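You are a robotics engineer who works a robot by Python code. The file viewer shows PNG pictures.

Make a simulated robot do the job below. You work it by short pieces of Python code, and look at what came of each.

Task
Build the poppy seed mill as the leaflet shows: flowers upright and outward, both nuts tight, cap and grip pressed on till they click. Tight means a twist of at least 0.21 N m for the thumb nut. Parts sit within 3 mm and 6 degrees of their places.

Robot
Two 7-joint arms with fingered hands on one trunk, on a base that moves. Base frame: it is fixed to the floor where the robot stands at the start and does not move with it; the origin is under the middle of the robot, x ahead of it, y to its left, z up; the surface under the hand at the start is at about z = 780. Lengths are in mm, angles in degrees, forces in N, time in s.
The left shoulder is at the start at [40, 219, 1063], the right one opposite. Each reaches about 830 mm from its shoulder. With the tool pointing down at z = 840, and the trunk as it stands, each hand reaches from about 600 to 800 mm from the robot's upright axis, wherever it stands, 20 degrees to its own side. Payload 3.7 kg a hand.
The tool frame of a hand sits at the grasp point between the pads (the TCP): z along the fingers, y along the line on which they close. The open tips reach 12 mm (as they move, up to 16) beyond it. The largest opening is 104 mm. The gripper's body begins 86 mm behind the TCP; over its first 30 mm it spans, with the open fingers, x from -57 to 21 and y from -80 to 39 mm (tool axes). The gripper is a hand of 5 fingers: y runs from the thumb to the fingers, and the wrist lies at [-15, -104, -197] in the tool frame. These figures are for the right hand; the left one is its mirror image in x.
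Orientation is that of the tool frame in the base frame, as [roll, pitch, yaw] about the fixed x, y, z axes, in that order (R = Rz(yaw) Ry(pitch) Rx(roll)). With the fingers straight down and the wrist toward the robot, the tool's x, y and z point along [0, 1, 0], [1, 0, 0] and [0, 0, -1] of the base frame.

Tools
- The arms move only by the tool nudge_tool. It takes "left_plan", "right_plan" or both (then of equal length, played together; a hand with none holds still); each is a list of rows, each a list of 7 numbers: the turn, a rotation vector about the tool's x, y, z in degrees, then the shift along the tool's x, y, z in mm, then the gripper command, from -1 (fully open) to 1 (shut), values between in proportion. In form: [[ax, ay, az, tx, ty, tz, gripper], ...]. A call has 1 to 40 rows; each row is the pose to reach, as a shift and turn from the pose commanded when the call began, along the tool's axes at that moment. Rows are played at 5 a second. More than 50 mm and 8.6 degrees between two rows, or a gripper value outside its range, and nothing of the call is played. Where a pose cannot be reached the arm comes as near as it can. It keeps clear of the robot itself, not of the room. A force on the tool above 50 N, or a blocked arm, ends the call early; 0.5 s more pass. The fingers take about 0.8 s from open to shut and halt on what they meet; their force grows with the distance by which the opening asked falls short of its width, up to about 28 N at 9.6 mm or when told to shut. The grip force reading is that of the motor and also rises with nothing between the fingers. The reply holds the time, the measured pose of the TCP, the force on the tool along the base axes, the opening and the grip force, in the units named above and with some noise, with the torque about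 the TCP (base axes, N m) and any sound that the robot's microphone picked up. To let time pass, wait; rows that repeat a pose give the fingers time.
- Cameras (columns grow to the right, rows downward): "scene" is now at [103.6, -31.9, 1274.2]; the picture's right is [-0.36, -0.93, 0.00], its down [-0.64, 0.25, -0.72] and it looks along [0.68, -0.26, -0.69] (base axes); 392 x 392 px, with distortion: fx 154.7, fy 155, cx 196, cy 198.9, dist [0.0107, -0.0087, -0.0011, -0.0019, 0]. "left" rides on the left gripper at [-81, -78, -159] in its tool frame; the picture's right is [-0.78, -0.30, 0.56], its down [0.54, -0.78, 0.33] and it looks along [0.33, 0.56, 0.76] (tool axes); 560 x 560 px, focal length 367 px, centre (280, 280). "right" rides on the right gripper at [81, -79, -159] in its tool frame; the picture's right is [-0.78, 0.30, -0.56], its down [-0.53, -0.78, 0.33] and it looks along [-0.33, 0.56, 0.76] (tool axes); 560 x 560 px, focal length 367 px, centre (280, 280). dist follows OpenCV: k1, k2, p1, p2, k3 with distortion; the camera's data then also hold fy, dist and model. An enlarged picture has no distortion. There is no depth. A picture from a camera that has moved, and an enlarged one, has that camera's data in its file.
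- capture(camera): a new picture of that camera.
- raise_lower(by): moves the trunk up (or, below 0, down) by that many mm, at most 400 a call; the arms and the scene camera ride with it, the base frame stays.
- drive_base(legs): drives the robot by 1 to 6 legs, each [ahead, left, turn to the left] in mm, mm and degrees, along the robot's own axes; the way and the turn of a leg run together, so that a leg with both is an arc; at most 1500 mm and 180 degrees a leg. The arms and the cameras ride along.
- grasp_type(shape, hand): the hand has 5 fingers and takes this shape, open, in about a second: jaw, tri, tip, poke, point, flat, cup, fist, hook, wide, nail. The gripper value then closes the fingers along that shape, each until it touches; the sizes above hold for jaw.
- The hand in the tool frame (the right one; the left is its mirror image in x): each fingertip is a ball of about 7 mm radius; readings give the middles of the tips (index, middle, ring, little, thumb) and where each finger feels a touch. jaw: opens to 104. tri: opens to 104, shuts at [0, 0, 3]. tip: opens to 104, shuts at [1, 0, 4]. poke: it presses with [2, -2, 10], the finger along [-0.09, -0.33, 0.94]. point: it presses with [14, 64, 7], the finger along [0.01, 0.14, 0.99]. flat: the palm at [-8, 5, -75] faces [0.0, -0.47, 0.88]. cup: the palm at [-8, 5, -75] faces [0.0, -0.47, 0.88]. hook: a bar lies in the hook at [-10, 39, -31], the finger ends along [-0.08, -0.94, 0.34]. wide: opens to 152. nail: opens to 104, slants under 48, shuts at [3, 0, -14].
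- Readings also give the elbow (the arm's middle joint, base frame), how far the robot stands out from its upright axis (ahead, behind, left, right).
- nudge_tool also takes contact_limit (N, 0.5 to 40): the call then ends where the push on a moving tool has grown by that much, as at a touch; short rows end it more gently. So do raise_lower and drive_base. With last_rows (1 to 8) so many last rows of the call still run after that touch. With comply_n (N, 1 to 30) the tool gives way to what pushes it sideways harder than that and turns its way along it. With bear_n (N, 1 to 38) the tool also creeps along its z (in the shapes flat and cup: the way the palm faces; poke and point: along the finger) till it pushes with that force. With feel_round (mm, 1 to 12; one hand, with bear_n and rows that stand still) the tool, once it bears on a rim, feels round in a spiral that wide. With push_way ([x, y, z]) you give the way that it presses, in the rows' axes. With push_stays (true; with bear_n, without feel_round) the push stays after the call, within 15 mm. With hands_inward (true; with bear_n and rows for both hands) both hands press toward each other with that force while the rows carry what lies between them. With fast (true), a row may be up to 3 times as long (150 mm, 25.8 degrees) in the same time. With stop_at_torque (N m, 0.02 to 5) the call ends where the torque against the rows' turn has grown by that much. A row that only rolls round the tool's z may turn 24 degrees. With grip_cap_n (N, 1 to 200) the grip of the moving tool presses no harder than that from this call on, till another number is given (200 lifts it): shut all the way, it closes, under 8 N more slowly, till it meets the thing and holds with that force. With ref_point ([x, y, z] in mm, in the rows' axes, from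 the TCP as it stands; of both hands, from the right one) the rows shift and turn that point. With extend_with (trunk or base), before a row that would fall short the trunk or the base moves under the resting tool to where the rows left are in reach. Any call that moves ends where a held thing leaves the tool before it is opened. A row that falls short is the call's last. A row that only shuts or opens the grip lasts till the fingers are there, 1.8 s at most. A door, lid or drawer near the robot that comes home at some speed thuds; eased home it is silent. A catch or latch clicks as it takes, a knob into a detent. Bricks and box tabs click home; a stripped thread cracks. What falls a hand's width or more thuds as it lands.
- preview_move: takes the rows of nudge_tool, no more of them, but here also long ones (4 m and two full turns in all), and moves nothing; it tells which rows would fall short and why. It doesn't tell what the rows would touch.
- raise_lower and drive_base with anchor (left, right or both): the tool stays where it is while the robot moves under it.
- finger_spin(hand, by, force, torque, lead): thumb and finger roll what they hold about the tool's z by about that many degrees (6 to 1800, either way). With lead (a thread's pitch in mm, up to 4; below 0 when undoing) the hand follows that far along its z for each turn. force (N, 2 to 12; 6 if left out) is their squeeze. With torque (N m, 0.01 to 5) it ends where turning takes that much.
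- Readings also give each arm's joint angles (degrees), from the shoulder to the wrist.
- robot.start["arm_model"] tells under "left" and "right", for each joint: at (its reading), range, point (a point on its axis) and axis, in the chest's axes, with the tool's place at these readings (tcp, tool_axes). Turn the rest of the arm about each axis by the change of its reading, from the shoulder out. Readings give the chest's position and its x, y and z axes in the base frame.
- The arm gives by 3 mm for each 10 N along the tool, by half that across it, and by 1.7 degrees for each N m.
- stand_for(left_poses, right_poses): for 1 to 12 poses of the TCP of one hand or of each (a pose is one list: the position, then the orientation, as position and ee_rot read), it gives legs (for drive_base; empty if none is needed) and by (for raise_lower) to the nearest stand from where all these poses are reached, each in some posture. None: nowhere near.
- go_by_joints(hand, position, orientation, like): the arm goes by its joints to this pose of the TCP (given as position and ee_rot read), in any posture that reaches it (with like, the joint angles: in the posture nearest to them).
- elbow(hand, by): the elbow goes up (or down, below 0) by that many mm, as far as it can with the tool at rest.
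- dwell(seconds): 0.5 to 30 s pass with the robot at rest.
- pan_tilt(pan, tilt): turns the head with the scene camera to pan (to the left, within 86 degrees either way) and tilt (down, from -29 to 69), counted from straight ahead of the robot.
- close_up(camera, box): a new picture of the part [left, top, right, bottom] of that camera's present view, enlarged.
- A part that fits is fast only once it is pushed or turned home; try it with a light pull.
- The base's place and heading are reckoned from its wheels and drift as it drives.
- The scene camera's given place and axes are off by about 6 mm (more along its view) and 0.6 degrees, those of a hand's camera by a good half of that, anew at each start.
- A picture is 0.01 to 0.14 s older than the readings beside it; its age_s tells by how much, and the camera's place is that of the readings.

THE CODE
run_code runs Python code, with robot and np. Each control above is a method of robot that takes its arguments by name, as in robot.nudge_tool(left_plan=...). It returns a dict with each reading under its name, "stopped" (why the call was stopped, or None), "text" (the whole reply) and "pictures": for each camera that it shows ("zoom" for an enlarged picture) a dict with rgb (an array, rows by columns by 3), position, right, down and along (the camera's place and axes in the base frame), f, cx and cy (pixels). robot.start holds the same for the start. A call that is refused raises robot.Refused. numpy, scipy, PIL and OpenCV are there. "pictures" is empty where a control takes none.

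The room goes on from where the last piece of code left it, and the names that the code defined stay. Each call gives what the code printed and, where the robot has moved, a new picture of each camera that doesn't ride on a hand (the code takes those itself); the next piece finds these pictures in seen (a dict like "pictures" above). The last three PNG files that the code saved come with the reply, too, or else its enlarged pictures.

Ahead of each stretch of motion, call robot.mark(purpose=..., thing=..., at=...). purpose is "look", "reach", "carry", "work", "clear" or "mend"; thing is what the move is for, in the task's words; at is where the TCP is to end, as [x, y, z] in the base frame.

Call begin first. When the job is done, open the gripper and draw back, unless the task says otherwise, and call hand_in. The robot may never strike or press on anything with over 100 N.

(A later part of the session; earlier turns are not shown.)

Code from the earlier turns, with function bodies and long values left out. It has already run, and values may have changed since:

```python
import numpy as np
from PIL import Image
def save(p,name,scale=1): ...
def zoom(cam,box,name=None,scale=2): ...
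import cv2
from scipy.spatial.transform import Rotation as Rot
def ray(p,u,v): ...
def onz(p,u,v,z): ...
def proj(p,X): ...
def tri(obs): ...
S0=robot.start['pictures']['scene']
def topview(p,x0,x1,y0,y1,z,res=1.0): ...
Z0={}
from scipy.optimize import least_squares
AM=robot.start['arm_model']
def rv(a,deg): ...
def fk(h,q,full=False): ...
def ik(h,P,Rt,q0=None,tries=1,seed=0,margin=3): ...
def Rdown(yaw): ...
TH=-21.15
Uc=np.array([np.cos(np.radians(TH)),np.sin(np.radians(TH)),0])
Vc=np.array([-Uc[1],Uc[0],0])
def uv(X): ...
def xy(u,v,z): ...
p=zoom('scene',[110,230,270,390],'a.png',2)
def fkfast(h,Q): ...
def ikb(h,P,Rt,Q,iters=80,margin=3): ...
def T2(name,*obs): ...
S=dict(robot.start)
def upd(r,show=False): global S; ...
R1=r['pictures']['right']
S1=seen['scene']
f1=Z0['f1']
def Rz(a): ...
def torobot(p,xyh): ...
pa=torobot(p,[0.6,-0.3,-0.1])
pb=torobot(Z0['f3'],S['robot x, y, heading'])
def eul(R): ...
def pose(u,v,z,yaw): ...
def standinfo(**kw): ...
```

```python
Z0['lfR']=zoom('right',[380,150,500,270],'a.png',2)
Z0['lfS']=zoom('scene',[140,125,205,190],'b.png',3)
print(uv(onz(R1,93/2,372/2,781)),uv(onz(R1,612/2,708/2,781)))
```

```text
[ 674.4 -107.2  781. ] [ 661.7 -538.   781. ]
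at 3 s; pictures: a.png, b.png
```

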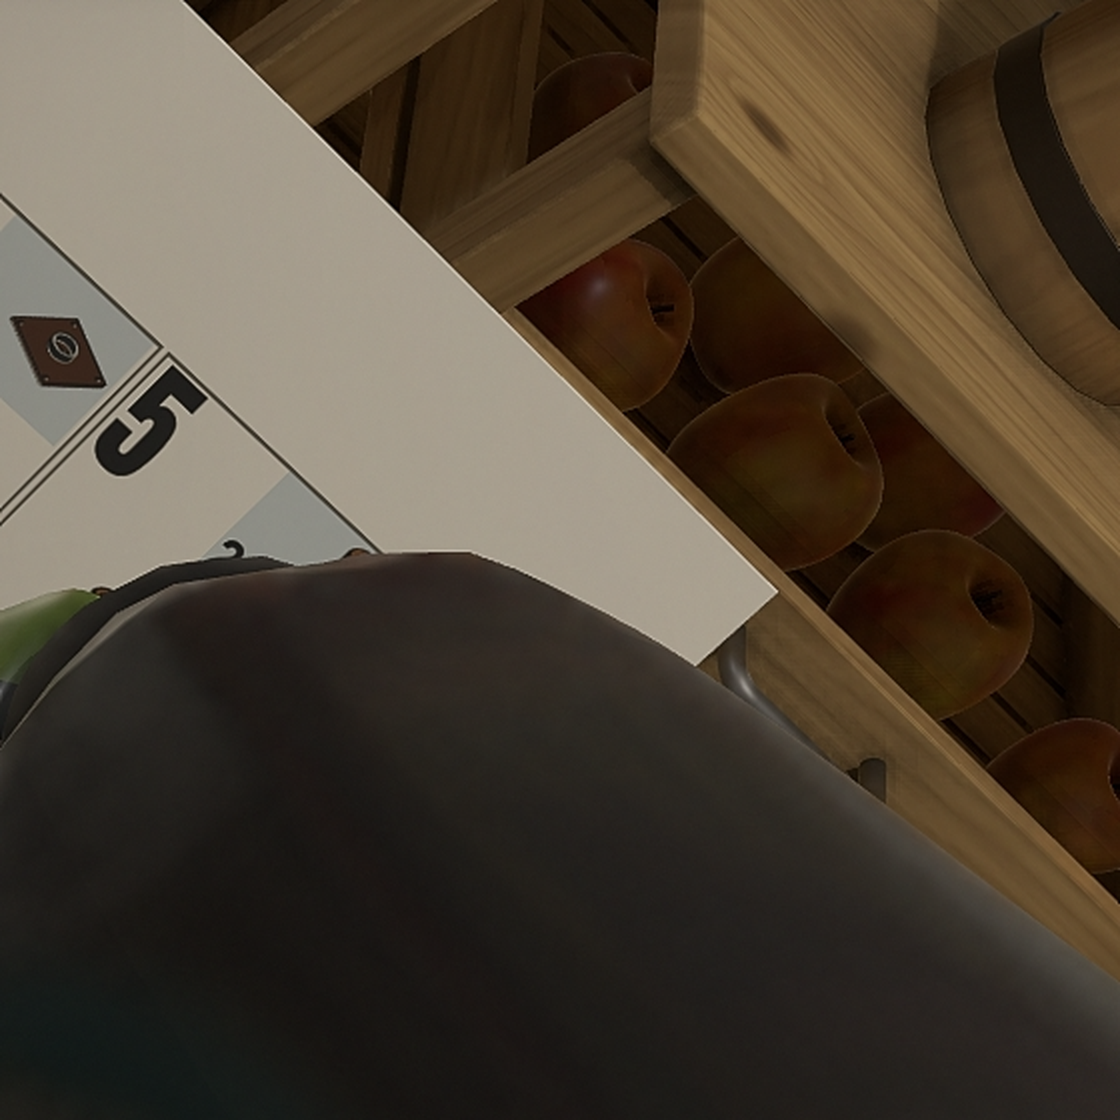

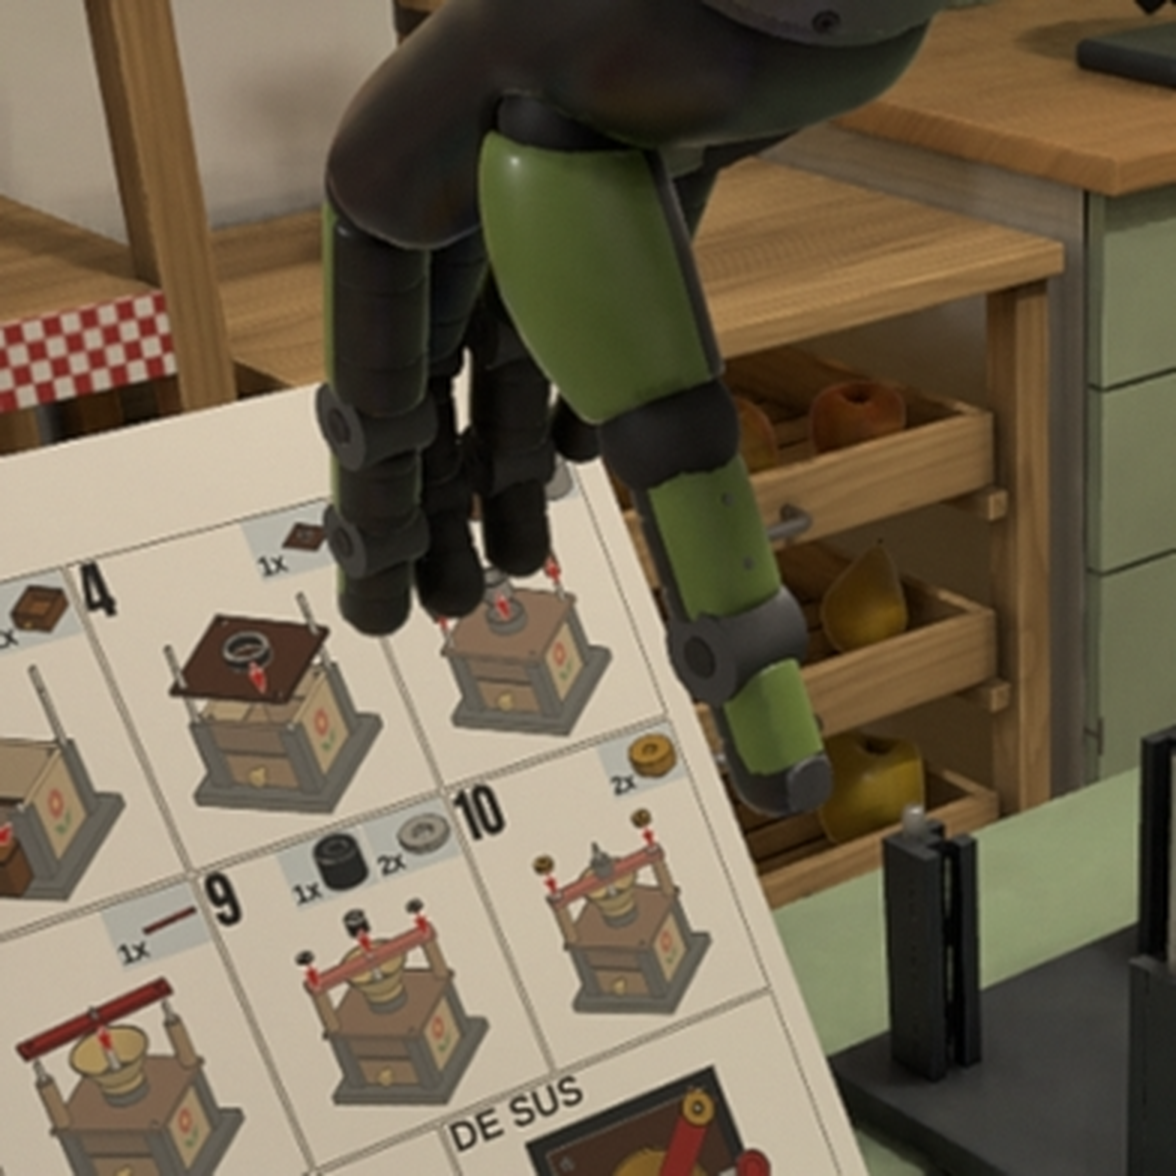

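```python
o,d=ray(Z0['lfR'],778/2,593/2)
for v in (-530,-540,-550):
    t=(v-o@Vc)/(d@Vc); print(uv(o+t*d))
o,d=ray(S0,224,121)
for v in (-100,-110,-120):
    t=(v-o@Vc)/(d@Vc); print(uv(o+t*d))
print(uv(tri([(Z0['lfR'],778/2,593/2),(Z0['lfS'],548/3,325/3)])[0]))
# heights of frame
f1=Z0['f1']
def height(p,u,v,P):
    o,d=ray(p,u,v); t=((P-o)[:2]@d[:2])/(d[:2]@d[:2]); return uv(o+t*d)
print('rod FL top',height(f1,559/3,383/3,xy(691-64,-695+64,0)))
print('rod BR top',height(f1,562/3,178/3,xy(691+64,-695-64,0)))
print('pin BL top',height(f1,284/3,535/3,xy(691+64,-695+64,0)))
print('pin FR top',height(f1,827/3,543/3,xy(691-64,-695-64,0)))
print('post FL top corner',height(f1,550/3,710/3,xy(691-72,-695+72,0)))
```

```text
[ 799.2 -530.  1056.4]
[ 812.4 -540.  1049.7]
[ 825.6 -550.  1043. ]
[ 753.8 -100.  1077.3]
[ 813.8 -110.  1059. ]
[ 873.8 -120.  1040.7]
[ 789.6 -522.9 1061.3]
rod FL top [ 630.  -628.1  982. ]
rod BR top [ 756.2 -757.8  984.5]
pin BL top [ 756.3 -629.5  891.5]
pin FR top [ 627.8 -758.4  892.3]
post FL top corner [ 621.3 -620.8  881.3]
at 3 s; pictures: none, as the robot has not moved
```

```python
def Rc(yaw): return Rdown(yaw)  # in counter coords
def clear_counter(u,v):
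    du=max(377-u,0,u-906); dv=max(-1046-v,0,v-830); return np.hypot(du,dv)
cands=[]
for u in range(0,1001,50):
    for v in range(-1500,-500,25):
        c=clear_counter(u,v)
        if 335<=c<362:
            for hd in range(30,141,10): cands.append((u,v,hd))
cands=np.array(cands,float); print(len(cands))
def reach_set(h,cands,P,yaw,chestz,Q0):
    Ps=[];Rs=[]
    for u,v,hd in cands:
        Ps.append(Rz(-hd)@(np.array(P)-np.array([u,v,chestz]))); Rs.append(Rdown(yaw-hd))
    return ikb(h,np.array(Ps),np.array(Rs),Q0 if np.ndim(Q0)==2 else np.tile(Q0,(len(cands),1)),iters=60,margin=6)
for h,q0,nm in (('left',AM['left']['at'],'left'),('right',AM['right']['at'],'right now'),('right',AM['left']['at'],'right flipped')):
  for cz in (1062,1200):
    Q,e,_=reach_set(h,cands,[752,-695,970],180,cz,q0)
    Q2,e2,_=reach_set(h,cands,[752,-695,868],180,cz,Q)
    ok=(e<1)&(e2<1)
    c=cands[ok]; print(nm,cz,ok.sum())
    for row,q in list(zip(c,Q2[ok]))[:6]: print('   ',row,q)
```

```text
300
left 1062 12
    [  800. -1400.    50.] [ 111.5   38.5 -139.3   56.2   99.4  -99.3  136.6]
    [  800. -1400.    60.] [ 102.7   19.5 -137.    35.8  103.  -100.   126.9]
    [  850. -1400.    50.] [ 114.9   46.7 -139.4   63.    94.3  -99.   136.2]
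    [  850. -1400.    60.] [ 104.8   30.  -130.2   47.    93.8 -100.3  129.3]
    [  900. -1400.    50.] [ 118.6   54.  -140.9   67.6   89.6  -98.6  134.2]
    [  900. -1400.    60.] [ 106.3   38.5 -127.6   53.9   88.1 -100.2  128.8]
left 1200 30
    [  600. -1400.    30.] [  83.    37.  -119.3   29.1   93.8  -98.2  141.2]
    [  650. -1400.    30.] [  89.1   48.4 -125.2   47.6   94.4  -94.9  147.5]
    [  650. -1400.    40.] [  81.    26.9 -113.8   22.7   87.   -98.7  135.9]
    [  700. -1400.    30.] [  94.9   56.6 -131.8   58.8   93.8  -91.7  149.7]
    [  700. -1400.    40.] [  85.4   40.1 -116.9   43.6   87.3  -96.9  143.6]
    [  750. -1400.    30.] [ 102.1   63.5 -140.5   66.6   92.8  -88.4  150.1]
right now 1062 7
    [  500. -1400.   130.] [ -53.2  120.9  -22.2   37.6 -155.5  -84.9 -115.2]
    [  500. -1400.   140.] [ -26.8  112.9  -48.9   43.  -158.   -84.1 -118.7]
    [  550. -1400.   130.] [ -48.9  125.5  -21.8   47.7 -156.5  -77.2 -113. ]
    [  550. -1400.   140.] [ -26.5  118.2  -45.8   53.4 -158.   -76.3 -116.6]
    [  600. -1400.   130.] [ -48.4  130.   -19.6   53.9 -155.6  -71.4 -110.5]
    [  600. -1400.   140.] [ -28.6  122.4  -40.9   60.3 -157.3  -70.1 -114. ]
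right now 1200 2
    [  600. -1400.   140.] [ -60.   111.8  -15.5   52.8 -154.4  -62.7 -122. ]
    [  650. -1400.   140.] [ -60.   115.4  -11.9   57.8 -155.2  -56.8 -118.8]
right flipped 1062 29
    [  500. -1400.   130.] [ 72.5  78.3 -61.6  37.6 116.  -94.5 -89.1]
    [  500. -1400.   140.] [  -9.3   78.2   43.1   43.    94.8 -104.1  -87. ]
    [  550. -1400.   120.] [ 71.   54.6 -34.2  35.1  87.7 -99.3 -82. ]
    [  550. -1400.   130.] [ 53.9  74.8 -32.6  47.7 105.  -94.2 -78.9]
    [  550. -1400.   140.] [ 46.7  97.4 -57.2  53.4 137.3 -81.7 -87.4]
    [  600. -1400.   120.] [ 69.1  52.2 -34.8  41.8  88.8 -96.2 -74.8]
right flipped 1200 26
    [  500. -1400.   130.] [  47.4   66.5  -37.5   23.   109.   -88.  -103.3]
    [  500. -1400.   140.] [  33.3   85.   -70.6   31.7  158.   -78.4 -111.6]
    [  550. -1400.   120.] [ 63.3  47.3 -36.1  17.6  89.9 -87.5 -99.1]
    [  550. -1400.   130.] [ 39.1  66.8 -30.1  37.9 107.4 -82.8 -92.3]
    [  550. -1400.   140.] [  53.1   87.7  -88.7   44.9  155.8  -69.4 -104.8]
    [  600. -1400.   120.] [ 58.8  46.7 -36.1  29.8  91.3 -84.  -89. ]
at 3 s; pictures: none, as the robot has not moved
```

```python
robot.mark(purpose='look',thing='tray of parts',at=S['left_position'])
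r=upd(robot.pan_tilt(pan=35,tilt=40))
S2=robot.capture(camera='scene')['pictures']['scene']; save(S2,'a.png',3)
L1=robot.capture(camera='left')['pictures']['left']; save(L1,'b.png',2)
```

```text
at 5 s; pictures: scene, a.png, b.png
```

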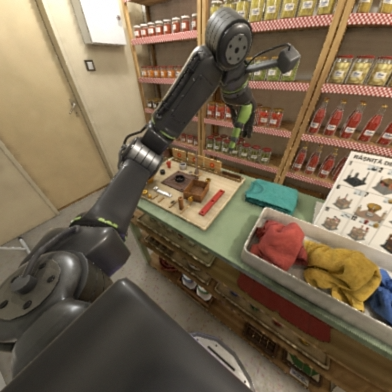

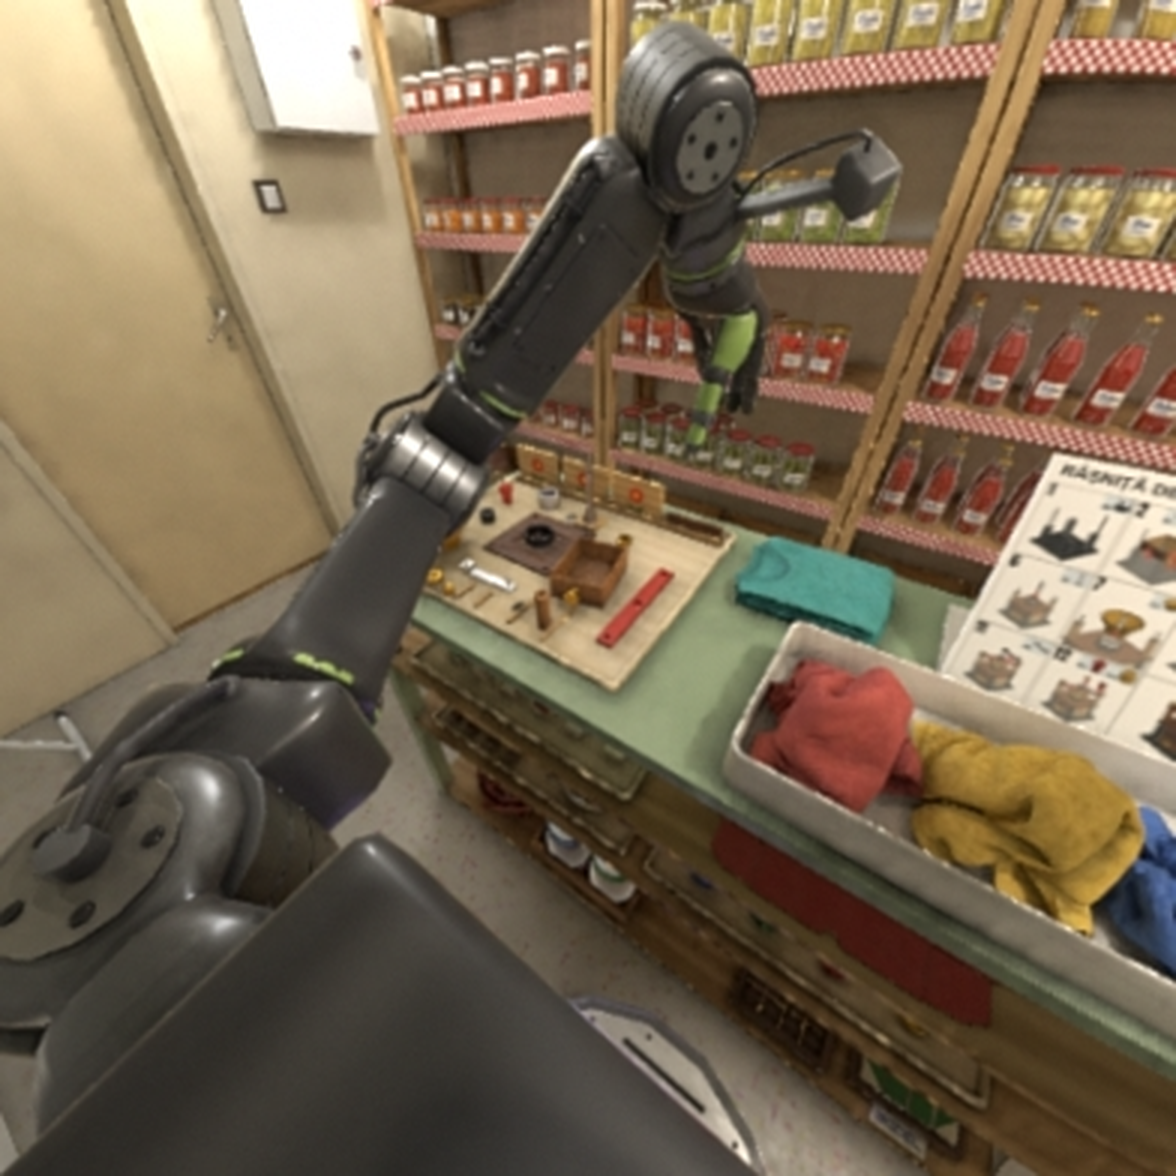

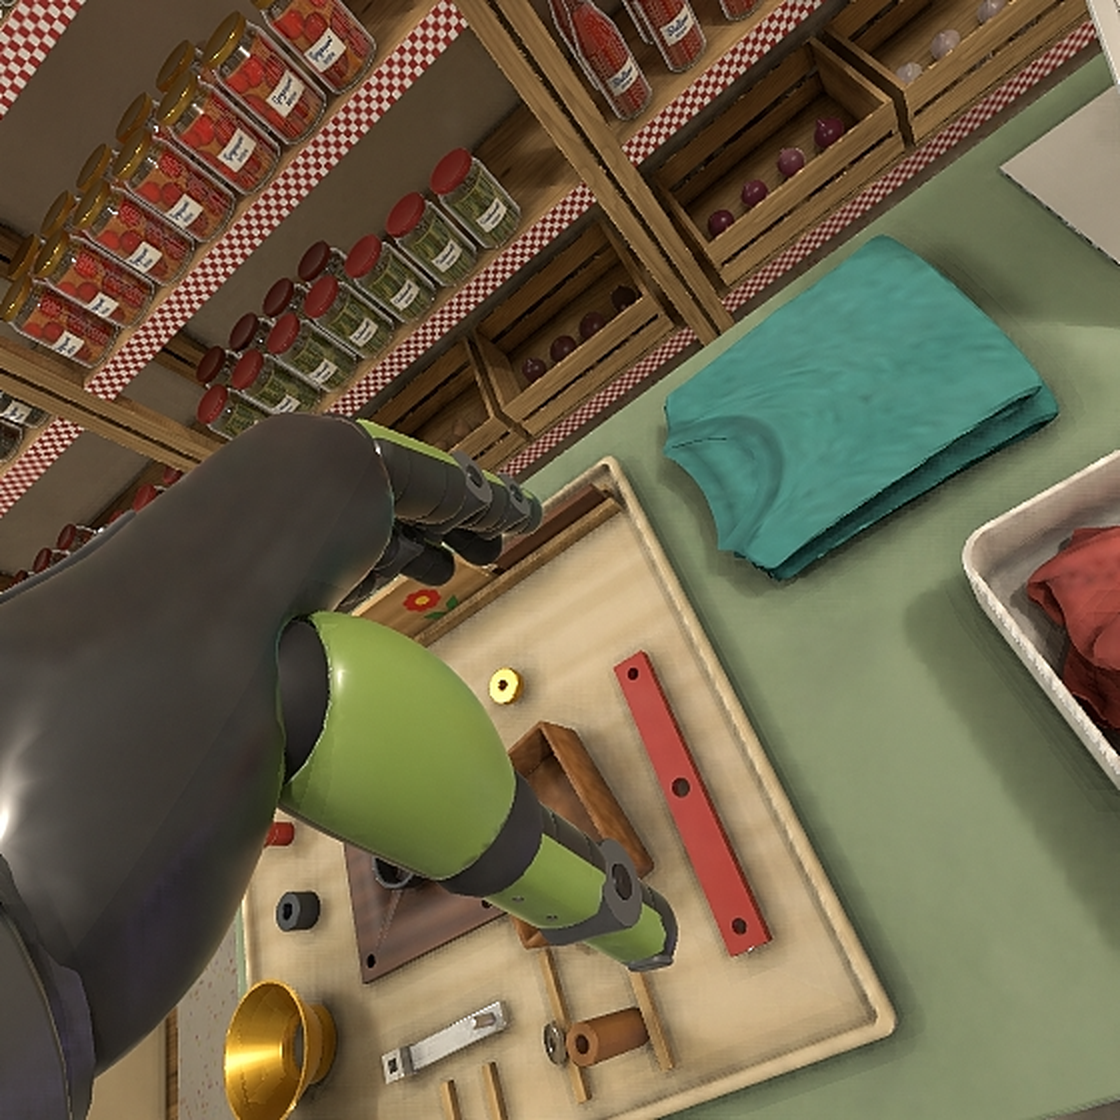

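```python
EP=[1]
def basepose():
    x,y,h=S['robot x, y, heading']; a=uv([x,y,0]); return np.array([a[0],a[1],h-TH])
def leg_to(cur,tgt):
    D=Rz(-cur[2])@np.array([tgt[0]-cur[0],tgt[1]-cur[1],0]); th=np.radians(tgt[2]-cur[2])
    if abs(th)<1e-4: a=D[:2]
    else:
        V=np.array([[np.sin(th),-(1-np.cos(th))],[1-np.cos(th),np.sin(th)]])/th; a=np.linalg.solve(V,D[:2])
    return [float(a[0]),float(a[1]),float(tgt[2]-cur[2])]
def drive(*tg,**kw):
    cur=basepose(); legs=[]
    for t in tg: legs.append(leg_to(cur,t)); cur=np.array(t,float)
    r=upd(robot.drive_base(legs=legs,**kw)); EP[0]+=1
    print('drive',np.round(legs,1).tolist(),'->',basepose(),'t',r['t'],'stopped',r['stopped']); return r
def tcp(h): return np.array(S[h+'_position'],float), Rot.from_euler('xyz',S[h+'_ee_rot'],degrees=True).as_matrix()
def after_drive(h,t):
    P,_=tcp(h); b=basepose(); q=uv(P); q[:2]-=b[:2]; q=Rz(t[2]-b[2])@q; q[:2]+=np.array(t[:2]); return [float(a) for a in xy(*q)]
print(basepose(),leg_to(basepose(),[35,507,-22]))
robot.mark(purpose='reach',thing='flower panel',at=after_drive('left',[35,507,-22]))
r=drive([35,507,-22]); print(r['text'])
def cap(cam,name=None,scale=2,box=None):
    p=robot.capture(camera=cam)['pictures'][cam] if box is None else robot.close_up(camera=cam,box=[int(round(b)) for b in box])['pictures']['zoom']
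    p=dict(p); p['cam']=cam; p['ep']=EP[0]; p['base']=basepose()
    if cam!='scene': p['tcp']=tcp(cam)
    if name: save(p,name,scale)
    return p
L2=cap('left','a.png'); R2=cap('right','b.png')
```

```text
[ 2.2 -1.8 -0.8] [-68.59998723492467, 508.2070960469485, -21.25]
drive [[-68.6, 508.2, -21.2]] -> [ 41.4 508.  -23. ] t 8.0 stopped None
t: 8.0
left_position: [734.5, 236.1, 1111.4]
left_ee_rot: [-179.9, -0.1, 46.0]
left_wrist_force: [-0.1, 0.0, -0.3]
left_wrist_torque: [0.04, 0.01, -0.01]
left_grip_width: 103.7
left_gripper_force: 0.1
left_shape: jaw
left_fingertips: [[-6.7, 58.2, 3.2], [11.1, 59.3, 3.7], [27.5, 60.2, -0.7], [43.2, 57.0, -18.9], [0.8, -59.1, 1.7]]
left_joint angles: [93.5, 33.0, -44.3, 91.3, 60.3, -113.4, 40.7]
left_elbow: [706.6, 518.8, 1092.9]
right_position: [354.8, -114.6, 1089.7]
right_ee_rot: [-179.9, -0.1, 46.0]
right_wrist_force: [-0.4, 0.1, 0.0]
right_wrist_torque: [0.03, -0.01, 0.0]
right_grip_width: 103.5
right_gripper_force: 0.1
right_shape: jaw
right_fingertips: [[5.9, 58.5, 3.1], [-10.9, 58.7, 4.2], [-28.0, 58.8, 0.1], [-42.9, 56.6, -19.4], [0.0, -58.9, 1.8]]
right_joint angles: [89.8, 53.3, -43.2, 97.3, -110.0, 107.0, -147.9]
right_elbow: [66.0, -41.7, 1078.3]
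trunk travel left (down, up): [-300.0, 171.0]
robot x, y, heading: [221.9, 458.8, -44.1]
stands out: [605.0, 398.0, 458.0, 545.0]
chest position: [216.9, 457.0, 1062.5]
chest axes: [[0.7198, -0.6942, -0.0022], [0.6942, 0.7198, 0.0016], [0.0005, -0.0027, 1.0]]
head pan, tilt: [35.0, 40.1]
at 8 s; pictures: scene, a.png, b.png
```

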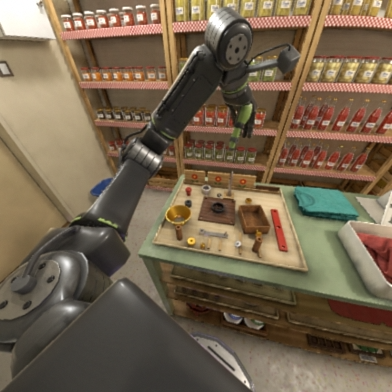

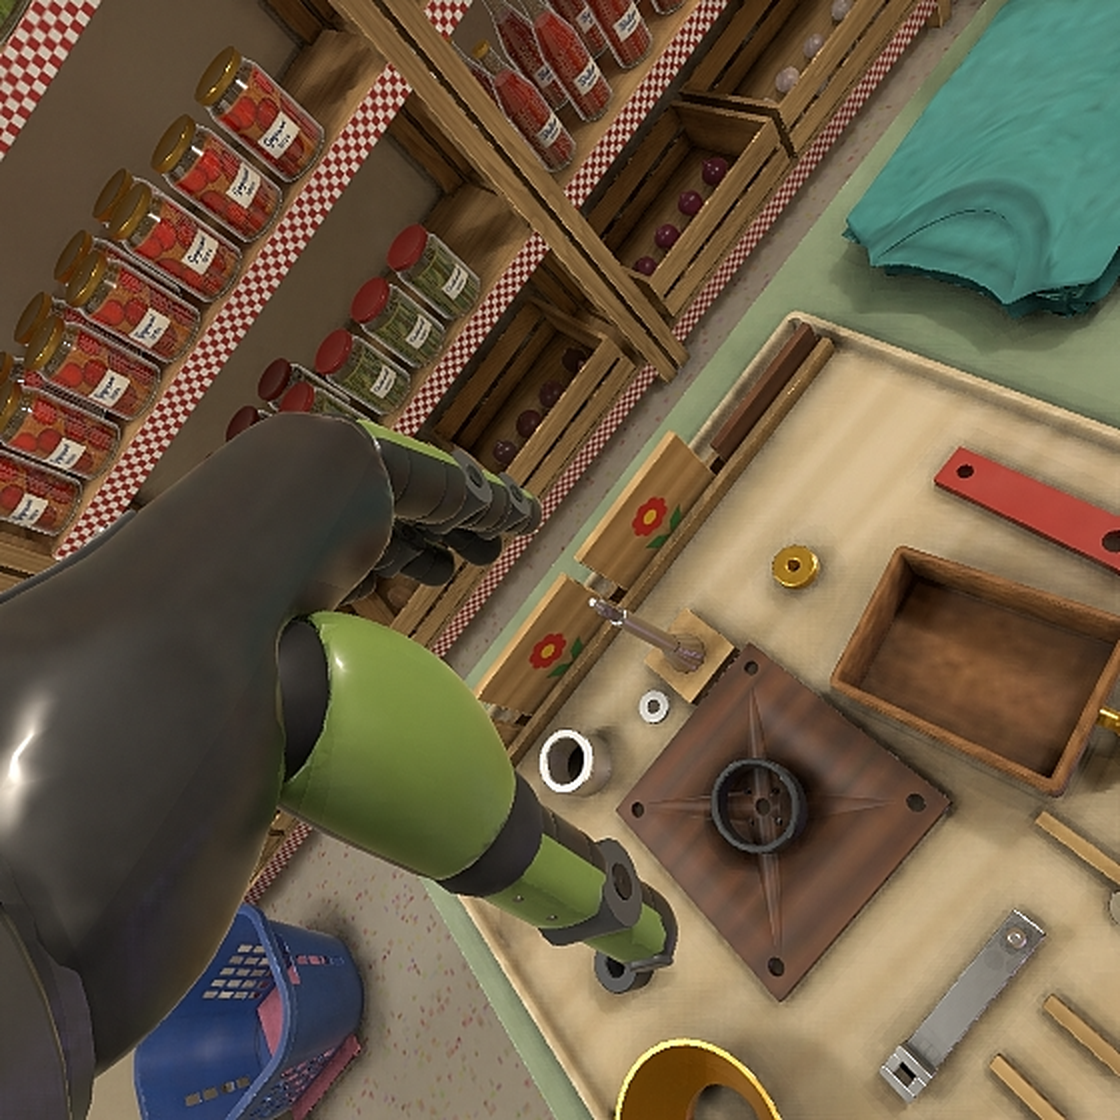

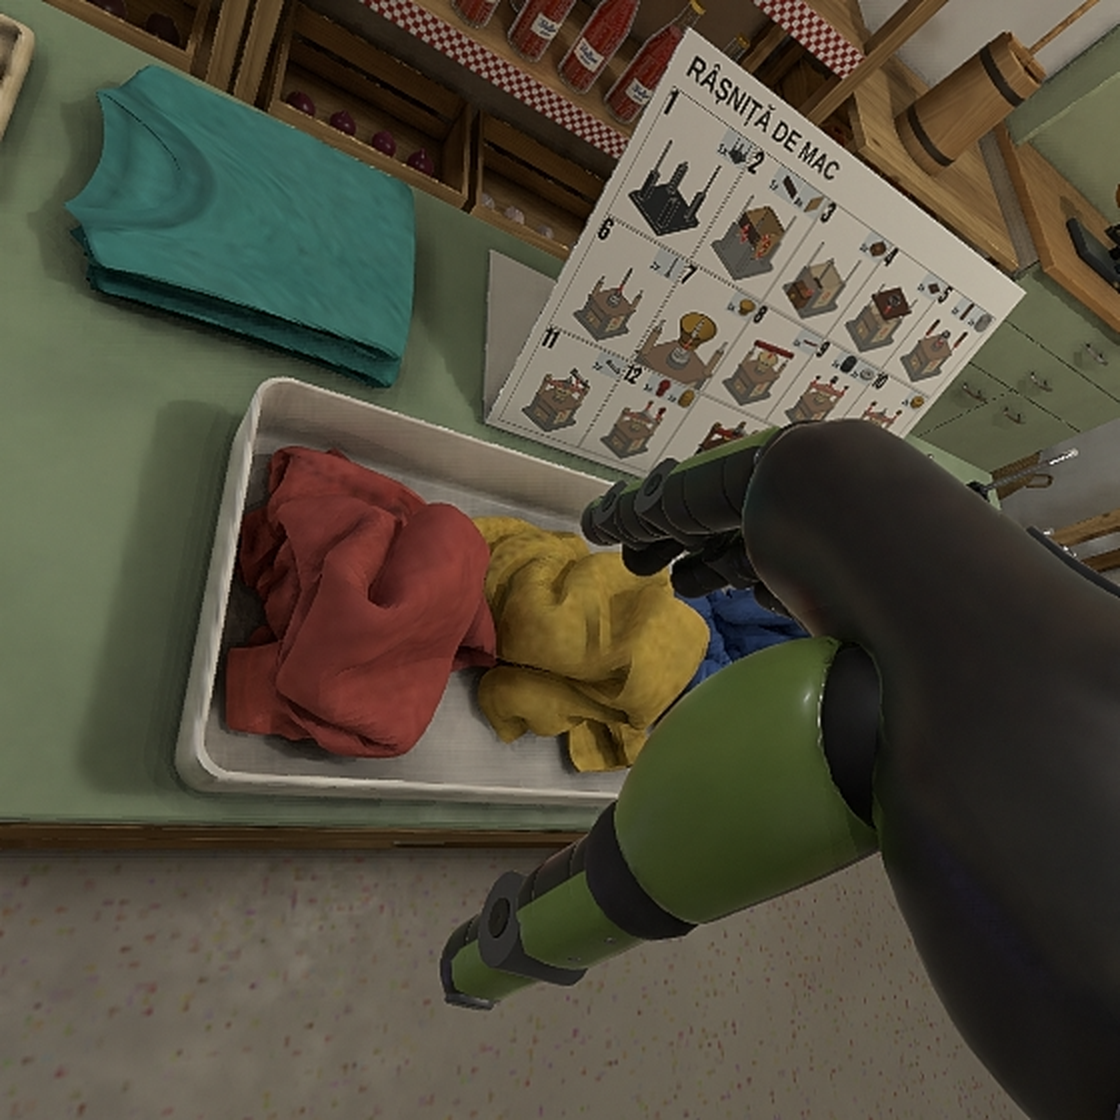

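```python
from scipy import ndimage as ndi
from PIL import ImageDraw
def shot(cam,C,size=60,name=None,scale=2,full=None):
    """close-up centred on point C (base frame) covering about size mm"""
    p=full or cap(cam); W=p['rgb'].shape[0]
    c=proj(p,C)[0]; dist=(np.array(C)-p['position'])@p['along']
    if dist<20 or not(0<c[0]<W and 0<c[1]<W): return None
    w=int(min(W,max(np.ceil(W/6),size*p['f']/dist)))
    l=int(np.clip(round(c[0]-w/2),0,W-w)); t=int(np.clip(round(c[1]-w/2),0,W-w))
    return cap(cam,name,scale,[l,t,l+w,t+w])
def rect(p,C,half,res,e1=None,e2=None):
    """view on the plane through C; picture right = e1, picture down = e2"""
    if e1 is None: e1,e2=-Vc,-Uc
    n=int(round(half/res)); g=np.arange(-n,n+1)*res
    A,B=np.meshgrid(g,g); P=np.array(C)+A[...,None]*e1+B[...,None]*e2
    X=P.reshape(-1,3)-p['position']
    if p.get('dist') is not None and np.any(p.get('dist')): q=proj(p,P.reshape(-1,3))
    else:
        zc=X@p['along']; q=np.stack([p['cx']+p['f']*(X@p['right'])/zc,p['cy']+p.get('fy',p['f'])*(X@p['down'])/zc],1)
    q=(q-0.5).reshape(A.shape+(2,)).astype(np.float32)
    return cv2.remap(np.asarray(p['rgb']).astype(np.uint8),q[...,0],q[...,1],cv2.INTER_CUBIC),n
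def find_circle(p,C,r,search=8,rtol=0.8,e1=None,e2=None,sign=0,arc=None,fixr=False):
    if e1 is None: e1,e2=-Vc,-Uc
    res=max(0.08,(r+search)/220); im,n=rect(p,C,r+search+3,res,e1,e2)
    pix=np.linalg.norm(np.array(C)-p['position'])/p['f']/res
    g=np.sqrt(im.astype(np.float32)+4); sg=max(1.0,0.7*pix)
    gx=ndi.gaussian_filter(g,(sg,sg,0),order=(0,1,0)); gy=ndi.gaussian_filter(g,(sg,sg,0),order=(1,0,0))
    an=np.radians(np.arange(0,360,5) if arc is None else np.arange(arc[0],arc[1],4)); m=int(search/res); best=(-1,)
    sc0=np.percentile(np.sqrt((gx**2+gy**2).sum(2)),97)+1e-6
    for rr in ([r] if fixr else np.arange(r-rtol,r+rtol+1e-6,max(res*sg,0.15))):
        acc=np.zeros((2*m+1,2*m+1),np.float32)
        for a in an:
            i=n+int(round(rr/res*np.sin(a))); j=n+int(round(rr/res*np.cos(a)))
            d=gx[i-m:i+m+1,j-m:j+m+1]*np.cos(a)+gy[i-m:i+m+1,j-m:j+m+1]*np.sin(a)
            d=np.linalg.norm(d,axis=2) if sign==0 else np.maximum(0,sign*d.sum(2)/1.73)
            acc+=np.tanh(d/sc0)
        k=np.unravel_index(acc.argmax(),acc.shape)
        if acc[k]>best[0]: best=(acc[k],n+k[1]-m,n+k[0]-m,rr/res)
    x=np.array(best[1:],float)
    for it,w in enumerate((3*sg,2*sg)):
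        s=np.arange(-w,w+.01,0.25); pts=[];ws=[]
        for a in an:
            J=x[0]+(x[2]+s)*np.cos(a); I=x[1]+(x[2]+s)*np.sin(a)
            d=np.stack([ndi.map_coordinates(gx[...,c],[I,J],order=1)*np.cos(a)+ndi.map_coordinates(gy[...,c],[I,J],order=1)*np.sin(a) for c in range(3)],1)
            d=np.linalg.norm(d,axis=1) if sign==0 else np.maximum(0,sign*d.sum(1)/1.73)
            k=d.argmax()
            if 0<k<len(s)-1: pts.append((J[k],I[k])); ws.append(np.tanh(d[k]/sc0))
        pts=np.array(pts); ws=np.array(ws)
        if len(pts)<8: break
        f=lambda y: ws*(np.hypot(pts[:,0]-y[0],pts[:,1]-y[1])-(r/res if fixr else y[2]))
        so=least_squares(f,x,loss='cauchy',f_scale=0.4*sg); x=so.x
    X=np.array(C)+(x[0]-n)*res*e1+(x[1]-n)*res*e2
    o=Image.fromarray(im).resize((280,280),Image.LANCZOS); k=280/im.shape[0]; dr=ImageDraw.Draw(o)
    for a in np.radians(np.arange(0,360,15)):
        cx,cy=(x[0]+.5+x[2]*np.cos(a))*k,(x[1]+.5+x[2]*np.sin(a))*k; dr.ellipse([cx-1,cy-1,cx+1,cy+1],fill=(0,255,0))
    return dict(X=X,r=x[2]*res,score=best[0]/len(an),px=proj(p,X)[0],im=o,p=p)
def sheet(ims,name,labels=None,cols=4):
    w=max(i.width for i in ims); h=max(i.height for i in ims); rows=-(-len(ims)//cols)
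    o=Image.new('RGB',(w*min(cols,len(ims)),h*rows)); d=ImageDraw.Draw(o)
    for k,i in enumerate(ims):
        o.paste(i,((k%cols)*w,(k//cols)*h))
        if labels: d.text(((k%cols)*w+3,(k//cols)*h+3),str(labels[k]),fill=(255,255,0))
    o.save(name)
S3=cap('scene')
init=dict(hBL=(638,809,790,4.5),hBR=(750,666,790,4.5),hFR=(915,802,790,4.5),hFL=(776,966,790,4.5),bar1=(965,470,792,4.5),nut1=(794,565,794,3.5),wash1=(653,706,786,11),burr=(566,761,810,15),ring=(754,805,806,22.5))
LM={}; OBS=[]; ims=[];labs=[]
for k,(u,v,z,r_) in init.items():
    C=onz(L2,u/2,v/2,z)
    for cam,full in (('left',L2),('scene',S3)):
        pz=shot(cam,C,60,full=full); f=find_circle(pz,C,r_,search=3 if cam=='left' else 14,rtol=1.0 if r_<6 else 2)
        ims.append(f['im']); labs.append(f'{k} {cam}'); print(k,cam,uv(f['X']),round(f['r'],2),round(f['score'],2)); OBS.append((k,f))
sheet(ims,'a.png',labs,6)
```

```text
hBL left [704.3 595.4 790. ] 5.0 0.82
hBL scene [715.4 606.9 790. ] 3.16 0.41
hBR left [703.9 468.  790. ] 4.99 0.86
hBR scene [720.1 454.5 790. ] 5.59 0.34
hFR left [576.4 468.5 790. ] 5.07 0.76
hFR scene [579.7 482.2 790. ] 3.4 0.45
hFL left [577.  595.7 790. ] 5.07 0.77
hFL scene [578.8 600.  790. ] 3.37 0.57
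bar1 left [673.4 286.1 792. ] 4.78 0.95
bar1 scene [676.7 299.  792. ] 3.92 0.36
nut1 left [724.5 394.6 794. ] 4.35 0.58
nut1 scene [721.3 393.8 794. ] 3.28 0.59
wash1 left [746.  535.6 786. ] 11.52 0.85
wash1 scene [761.2 531.4 786. ] 9.76 0.41
burr left [762.  605.5 810. ] 16.31 0.58
burr scene [776.2 596.9 810. ] 13.99 0.32
ring left [640.7 532.2 806. ] 23.72 0.61
ring scene [654.4 523.8 806. ] 20.73 0.37
at 8 s; pictures: a.png
```

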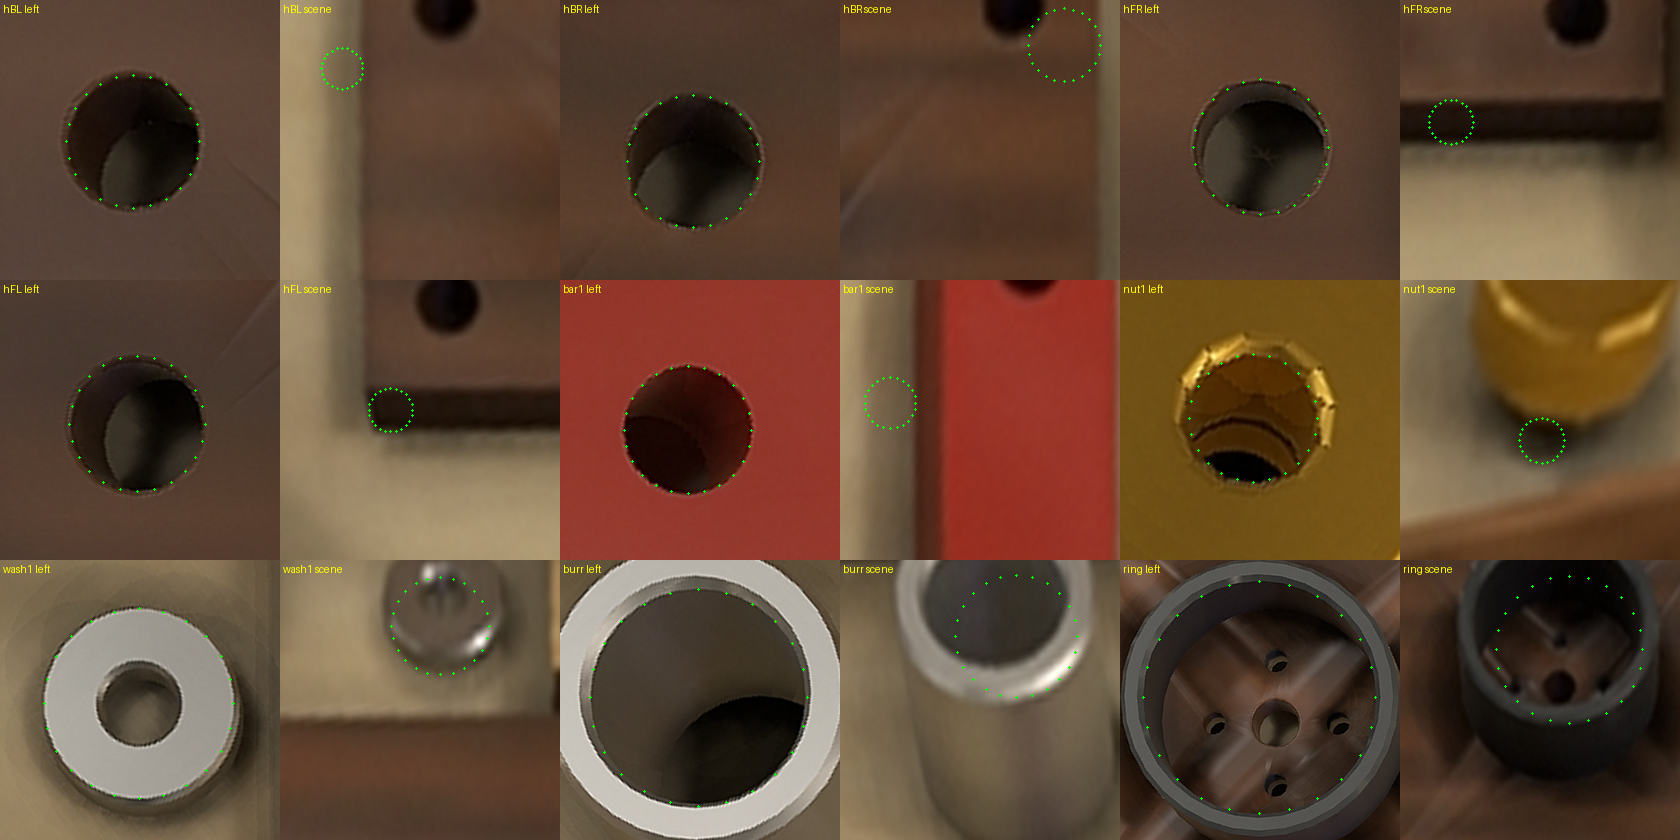

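```python
OBS=[(k,f) for k,f in OBS if f['p']['cam']=='left' and k in('hBL','hBR','hFR','hFL','bar1','wash1')]
LM={k:(f['X'],f['r']) for k,f in OBS}
for k,(C,r_) in LM.items():
    C2=C+21*Uc-6*Vc; pz=shot('scene',C2,60,full=S3); f=find_circle(pz,C2,r_,search=6,rtol=0.4); print(k,uv(f['X']),round(f['r'],2),round(f['score'],2)); OBS.append((k,f))
G={'left':-1.0,'right':-1.0}
def gv(w): return float(np.clip(1-w/52,-1,1))
def path(h,wps,speed=1.0,ov=0.4,g=None,n=None,gspan=(0,0.8)):
    """wps: list of (P,R) or (P,R,speed,overlap) in the base frame; gives poses per row"""
    P0,R0=tcp(h); segs=[]; t=0; Pp,Rp=P0,R0
    for i,w in enumerate(wps):
        P=np.array(w[0],float); R=Rp if w[1] is None else w[1]; sp=w[2] if len(w)>2 else speed; o=w[3] if len(w)>3 else ov
        dr=Rot.from_matrix(R@Rp.T).as_rotvec()
        T=max(np.pi/2*np.linalg.norm(P-Pp)/(42*sp),np.pi/2*np.degrees(np.linalg.norm(dr))/(7.6*sp),2.0,np.sqrt(np.linalg.norm(P-Pp)/5))
        if segs: t=segs[-1][0]+segs[-1][1]-o*min(T,segs[-1][1])
        segs.append((t,T,P-Pp,dr)); Pp,Rp=P,R
    Tt=max(s[0]+s[1] for s in segs); N=max(int(np.ceil(Tt)),n or 0); out=[]
    for k in range(1,N+1):
        tt=Tt*k/N; P=P0.copy(); R=R0.copy()
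        for t,T,dP,dr in segs:
            s=(1-np.cos(np.pi*np.clip((tt-t)/T,0,1)))/2; P=P+s*dP; R=Rot.from_rotvec(s*dr).as_matrix()@R
        gg=G[h] if g is None else G[h]+(g-G[h])*np.clip((k/N-gspan[0])/(gspan[1]-gspan[0]),0,1)
        out.append((P,R,gg))
    return out
def rows(h,poses):
    P0,R0=tcp(h)
    return [[float(a) for a in np.r_[np.degrees(Rot.from_matrix(R0.T@R).as_rotvec()),R0.T@(P-P0),g]] for P,R,g in poses]
def brief(h):
    P,R=tcp(h); Rr=Rz(-TH)@R; yaw=np.degrees(np.arctan2(Rr[1,1],Rr[0,1]))
    print(f"{h} t={S['t']} uvz={uv(P)} yaw={yaw:.1f} zaxis={np.round(Rr[:,2]*57.3,1)} F={uv(S[h+'_wrist_force'])} M={[round(float(a),3) for a in uv(S[h+'_wrist_torque'])]} w={S[h+'_grip_width']} gf={S[h+'_gripper_force']} stop={S['stopped']}")
def extra(r):
    known=('t:','left_position','left_ee','left_wrist','left_grip','left_shape','left_fingertips','left_joint','left_elbow','right_position','right_ee','right_wrist','right_grip','right_shape','right_fingertips','right_joint','right_elbow','trunk travel','robot x','stands out','chest ','head pan')
    for l in r['text'].split('\n'):
        if l.strip() and not l.startswith(known): print('  |',l)
def nudge(plans,**kw):
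    r=upd(robot.nudge_tool(**{h+'_plan':v for h,v in plans.items()},**kw))
    for h,v in plans.items(): G[h]=v[-1][6]; brief(h)
    extra(r); return r
def go(h,wps,speed=1.0,ov=0.4,g=None,preview=False,gspan=(0,0.8),**kw):
    rw=rows(h,path(h,wps,speed,ov,g,gspan=gspan))
    if preview: print(len(rw),robot.preview_move(**{h+'_plan':rw})['text']); return
    return nudge({h:rw},**kw)
def RD(yaw): return Rdown(yaw+TH)
def mark(purpose,thing,at): robot.mark(purpose=purpose,thing=thing,at=[float(round(a,1)) for a in at])
go('left',[(xy(790,680,960),RD(0)),(xy(827,684,895),RD(0)),(xy(827,684,846),RD(0))],preview=True)
mark('reach','flower panel',xy(827,684,846))
r=upd(robot.grasp_type(shape='tri',hand='left')); print(S['left_fingertips']); extra(r)
go('left',[(xy(775,670,965),RD(0))],g=gv(44))
print(S['left_fingertips'],S['left_joint angles'])
L3=cap('left','a.png')
```

```text
hBL [724.8 591.1 790. ] 4.47 0.81
hBR [726.2 462.4 790. ] 4.43 0.78
hFR [596.5 462.7 790. ] 4.6 0.83
hFL [595.4 591.3 790. ] 4.66 0.82
bar1 [698.2 277.4 792. ] 4.48 0.8
wash1 [762.7 531.4 786. ] 10.99 0.41
16 every row is in reach
left fingertips at the last pose, as now bent (base frame): [[1070.0, 315.0, 844.0], [1078.0, 331.0, 843.0], [1085.0, 346.0, 847.0], [1087.0, 361.0, 866.0], [963.0, 363.0, 845.0]]
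[[-7.9, 58.0, 3.4], [9.1, 58.7, 3.9], [24.8, -7.8, -49.6], [36.9, -9.5, -55.5], [0.5, -60.3, 2.2]]
left t=12.3 uvz=[773.7 670.8 968.1] yaw=-0.4 zaxis=[ -0.1   0.  -57.3] F=[ 0.7  0.1 -0.3] M=[-0.004, 0.009, 0.03] w=42.8 gf=0.0 stop=None
  | left joints allow a turn about the tool's z of: [70.0, -80.0]
[[-8.8, 29.4, 5.1], [8.6, 28.8, 3.8], [24.8, -7.2, -55.1], [35.4, -7.9, -61.5], [-0.7, -30.2, 2.6]] [81.9, 51.4, -54.5, 70.7, 53.2, -84.6, 32.8]
at 12 s; pictures: scene, a.png
```

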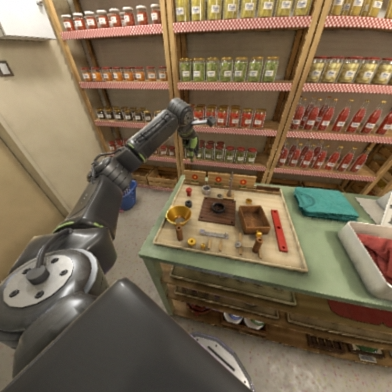

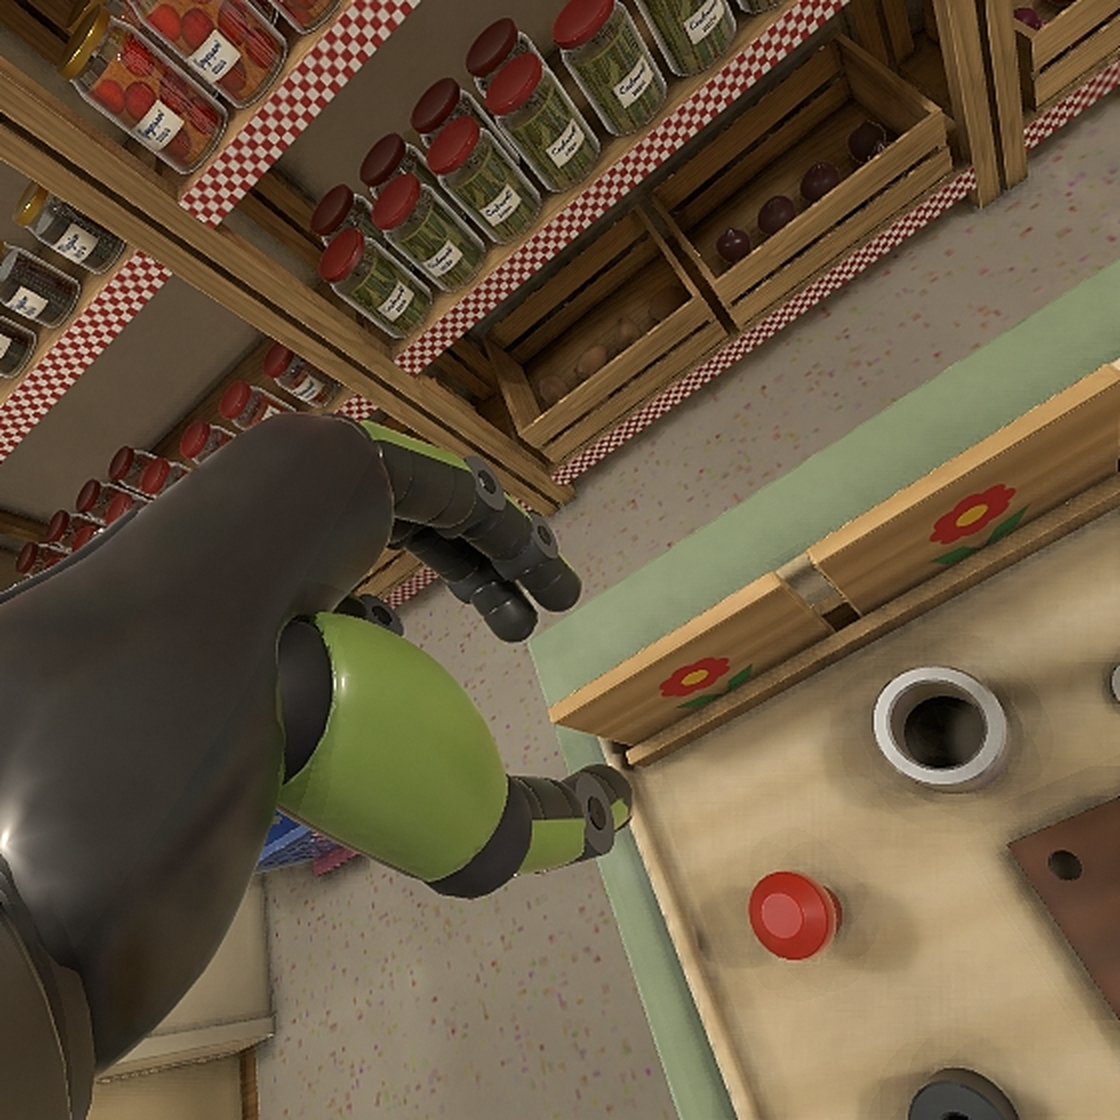

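```python
r=robot.capture(camera='left'); print(r.keys(), r['text'])
np.set_printoptions(precision=2,suppress=True,linewidth=160)
for i in range(4):
    q=robot.capture(camera='left')['pictures']['left']; print(q['position'],q['along']*1000,q['right']*1000)
print(L3['position'],L3['along']*1000)
for nm,pp,(P,R) in (('L2',L2,L2['tcp']),('L3',L3,L3['tcp']),('R2',R2,R2['tcp'])):
    print(nm,R.T@(pp['position']-P),R.T@pp['right']*1000,R.T@pp['down']*1000,R.T@pp['along']*1000)
Z0['p1a']=cap('left','a.png',2,[260,310,354,404])
Z0['p1b']=cap('left','b.png',2,[360,240,454,334])
```

```text
dict_keys(['stopped', 'text', 'taken', 'pictures']) taken
[ 860.7  298.5 1124.9] [ 638.3  107.6 -762.2] [-560.7 -613.5 -556.1]
[ 860.7  298.5 1124.9] [ 638.3  107.6 -762.2] [-560.7 -613.5 -556.1]
[ 860.7  298.5 1124.9] [ 638.3  107.6 -762.2] [-560.7 -613.5 -556.1]
[ 860.7  298.5 1124.9] [ 638.3  107.6 -762.2] [-560.7 -613.5 -556.1]
[ 860.7  298.5 1124.9] [ 638.3  107.6 -762.2]
L2 [ -81.16  -79.14 -158.7 ] [-776.39 -297.01  555.87] [ 534.85 -776.99  331.89] [333.28 554.98 762.12]
L3 [ -82.37  -78.42 -156.66] [-776.31 -295.87  556.62] [ 534.67 -776.87  332.66] [334.05 555.78 761.23]
R2 [  80.64  -78.44 -160.22] [-776.7   295.85 -556.07] [-534.4  -776.63  333.32] [-333.22  556.07  761.35]
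at 12 s; pictures: a.png, b.png
```

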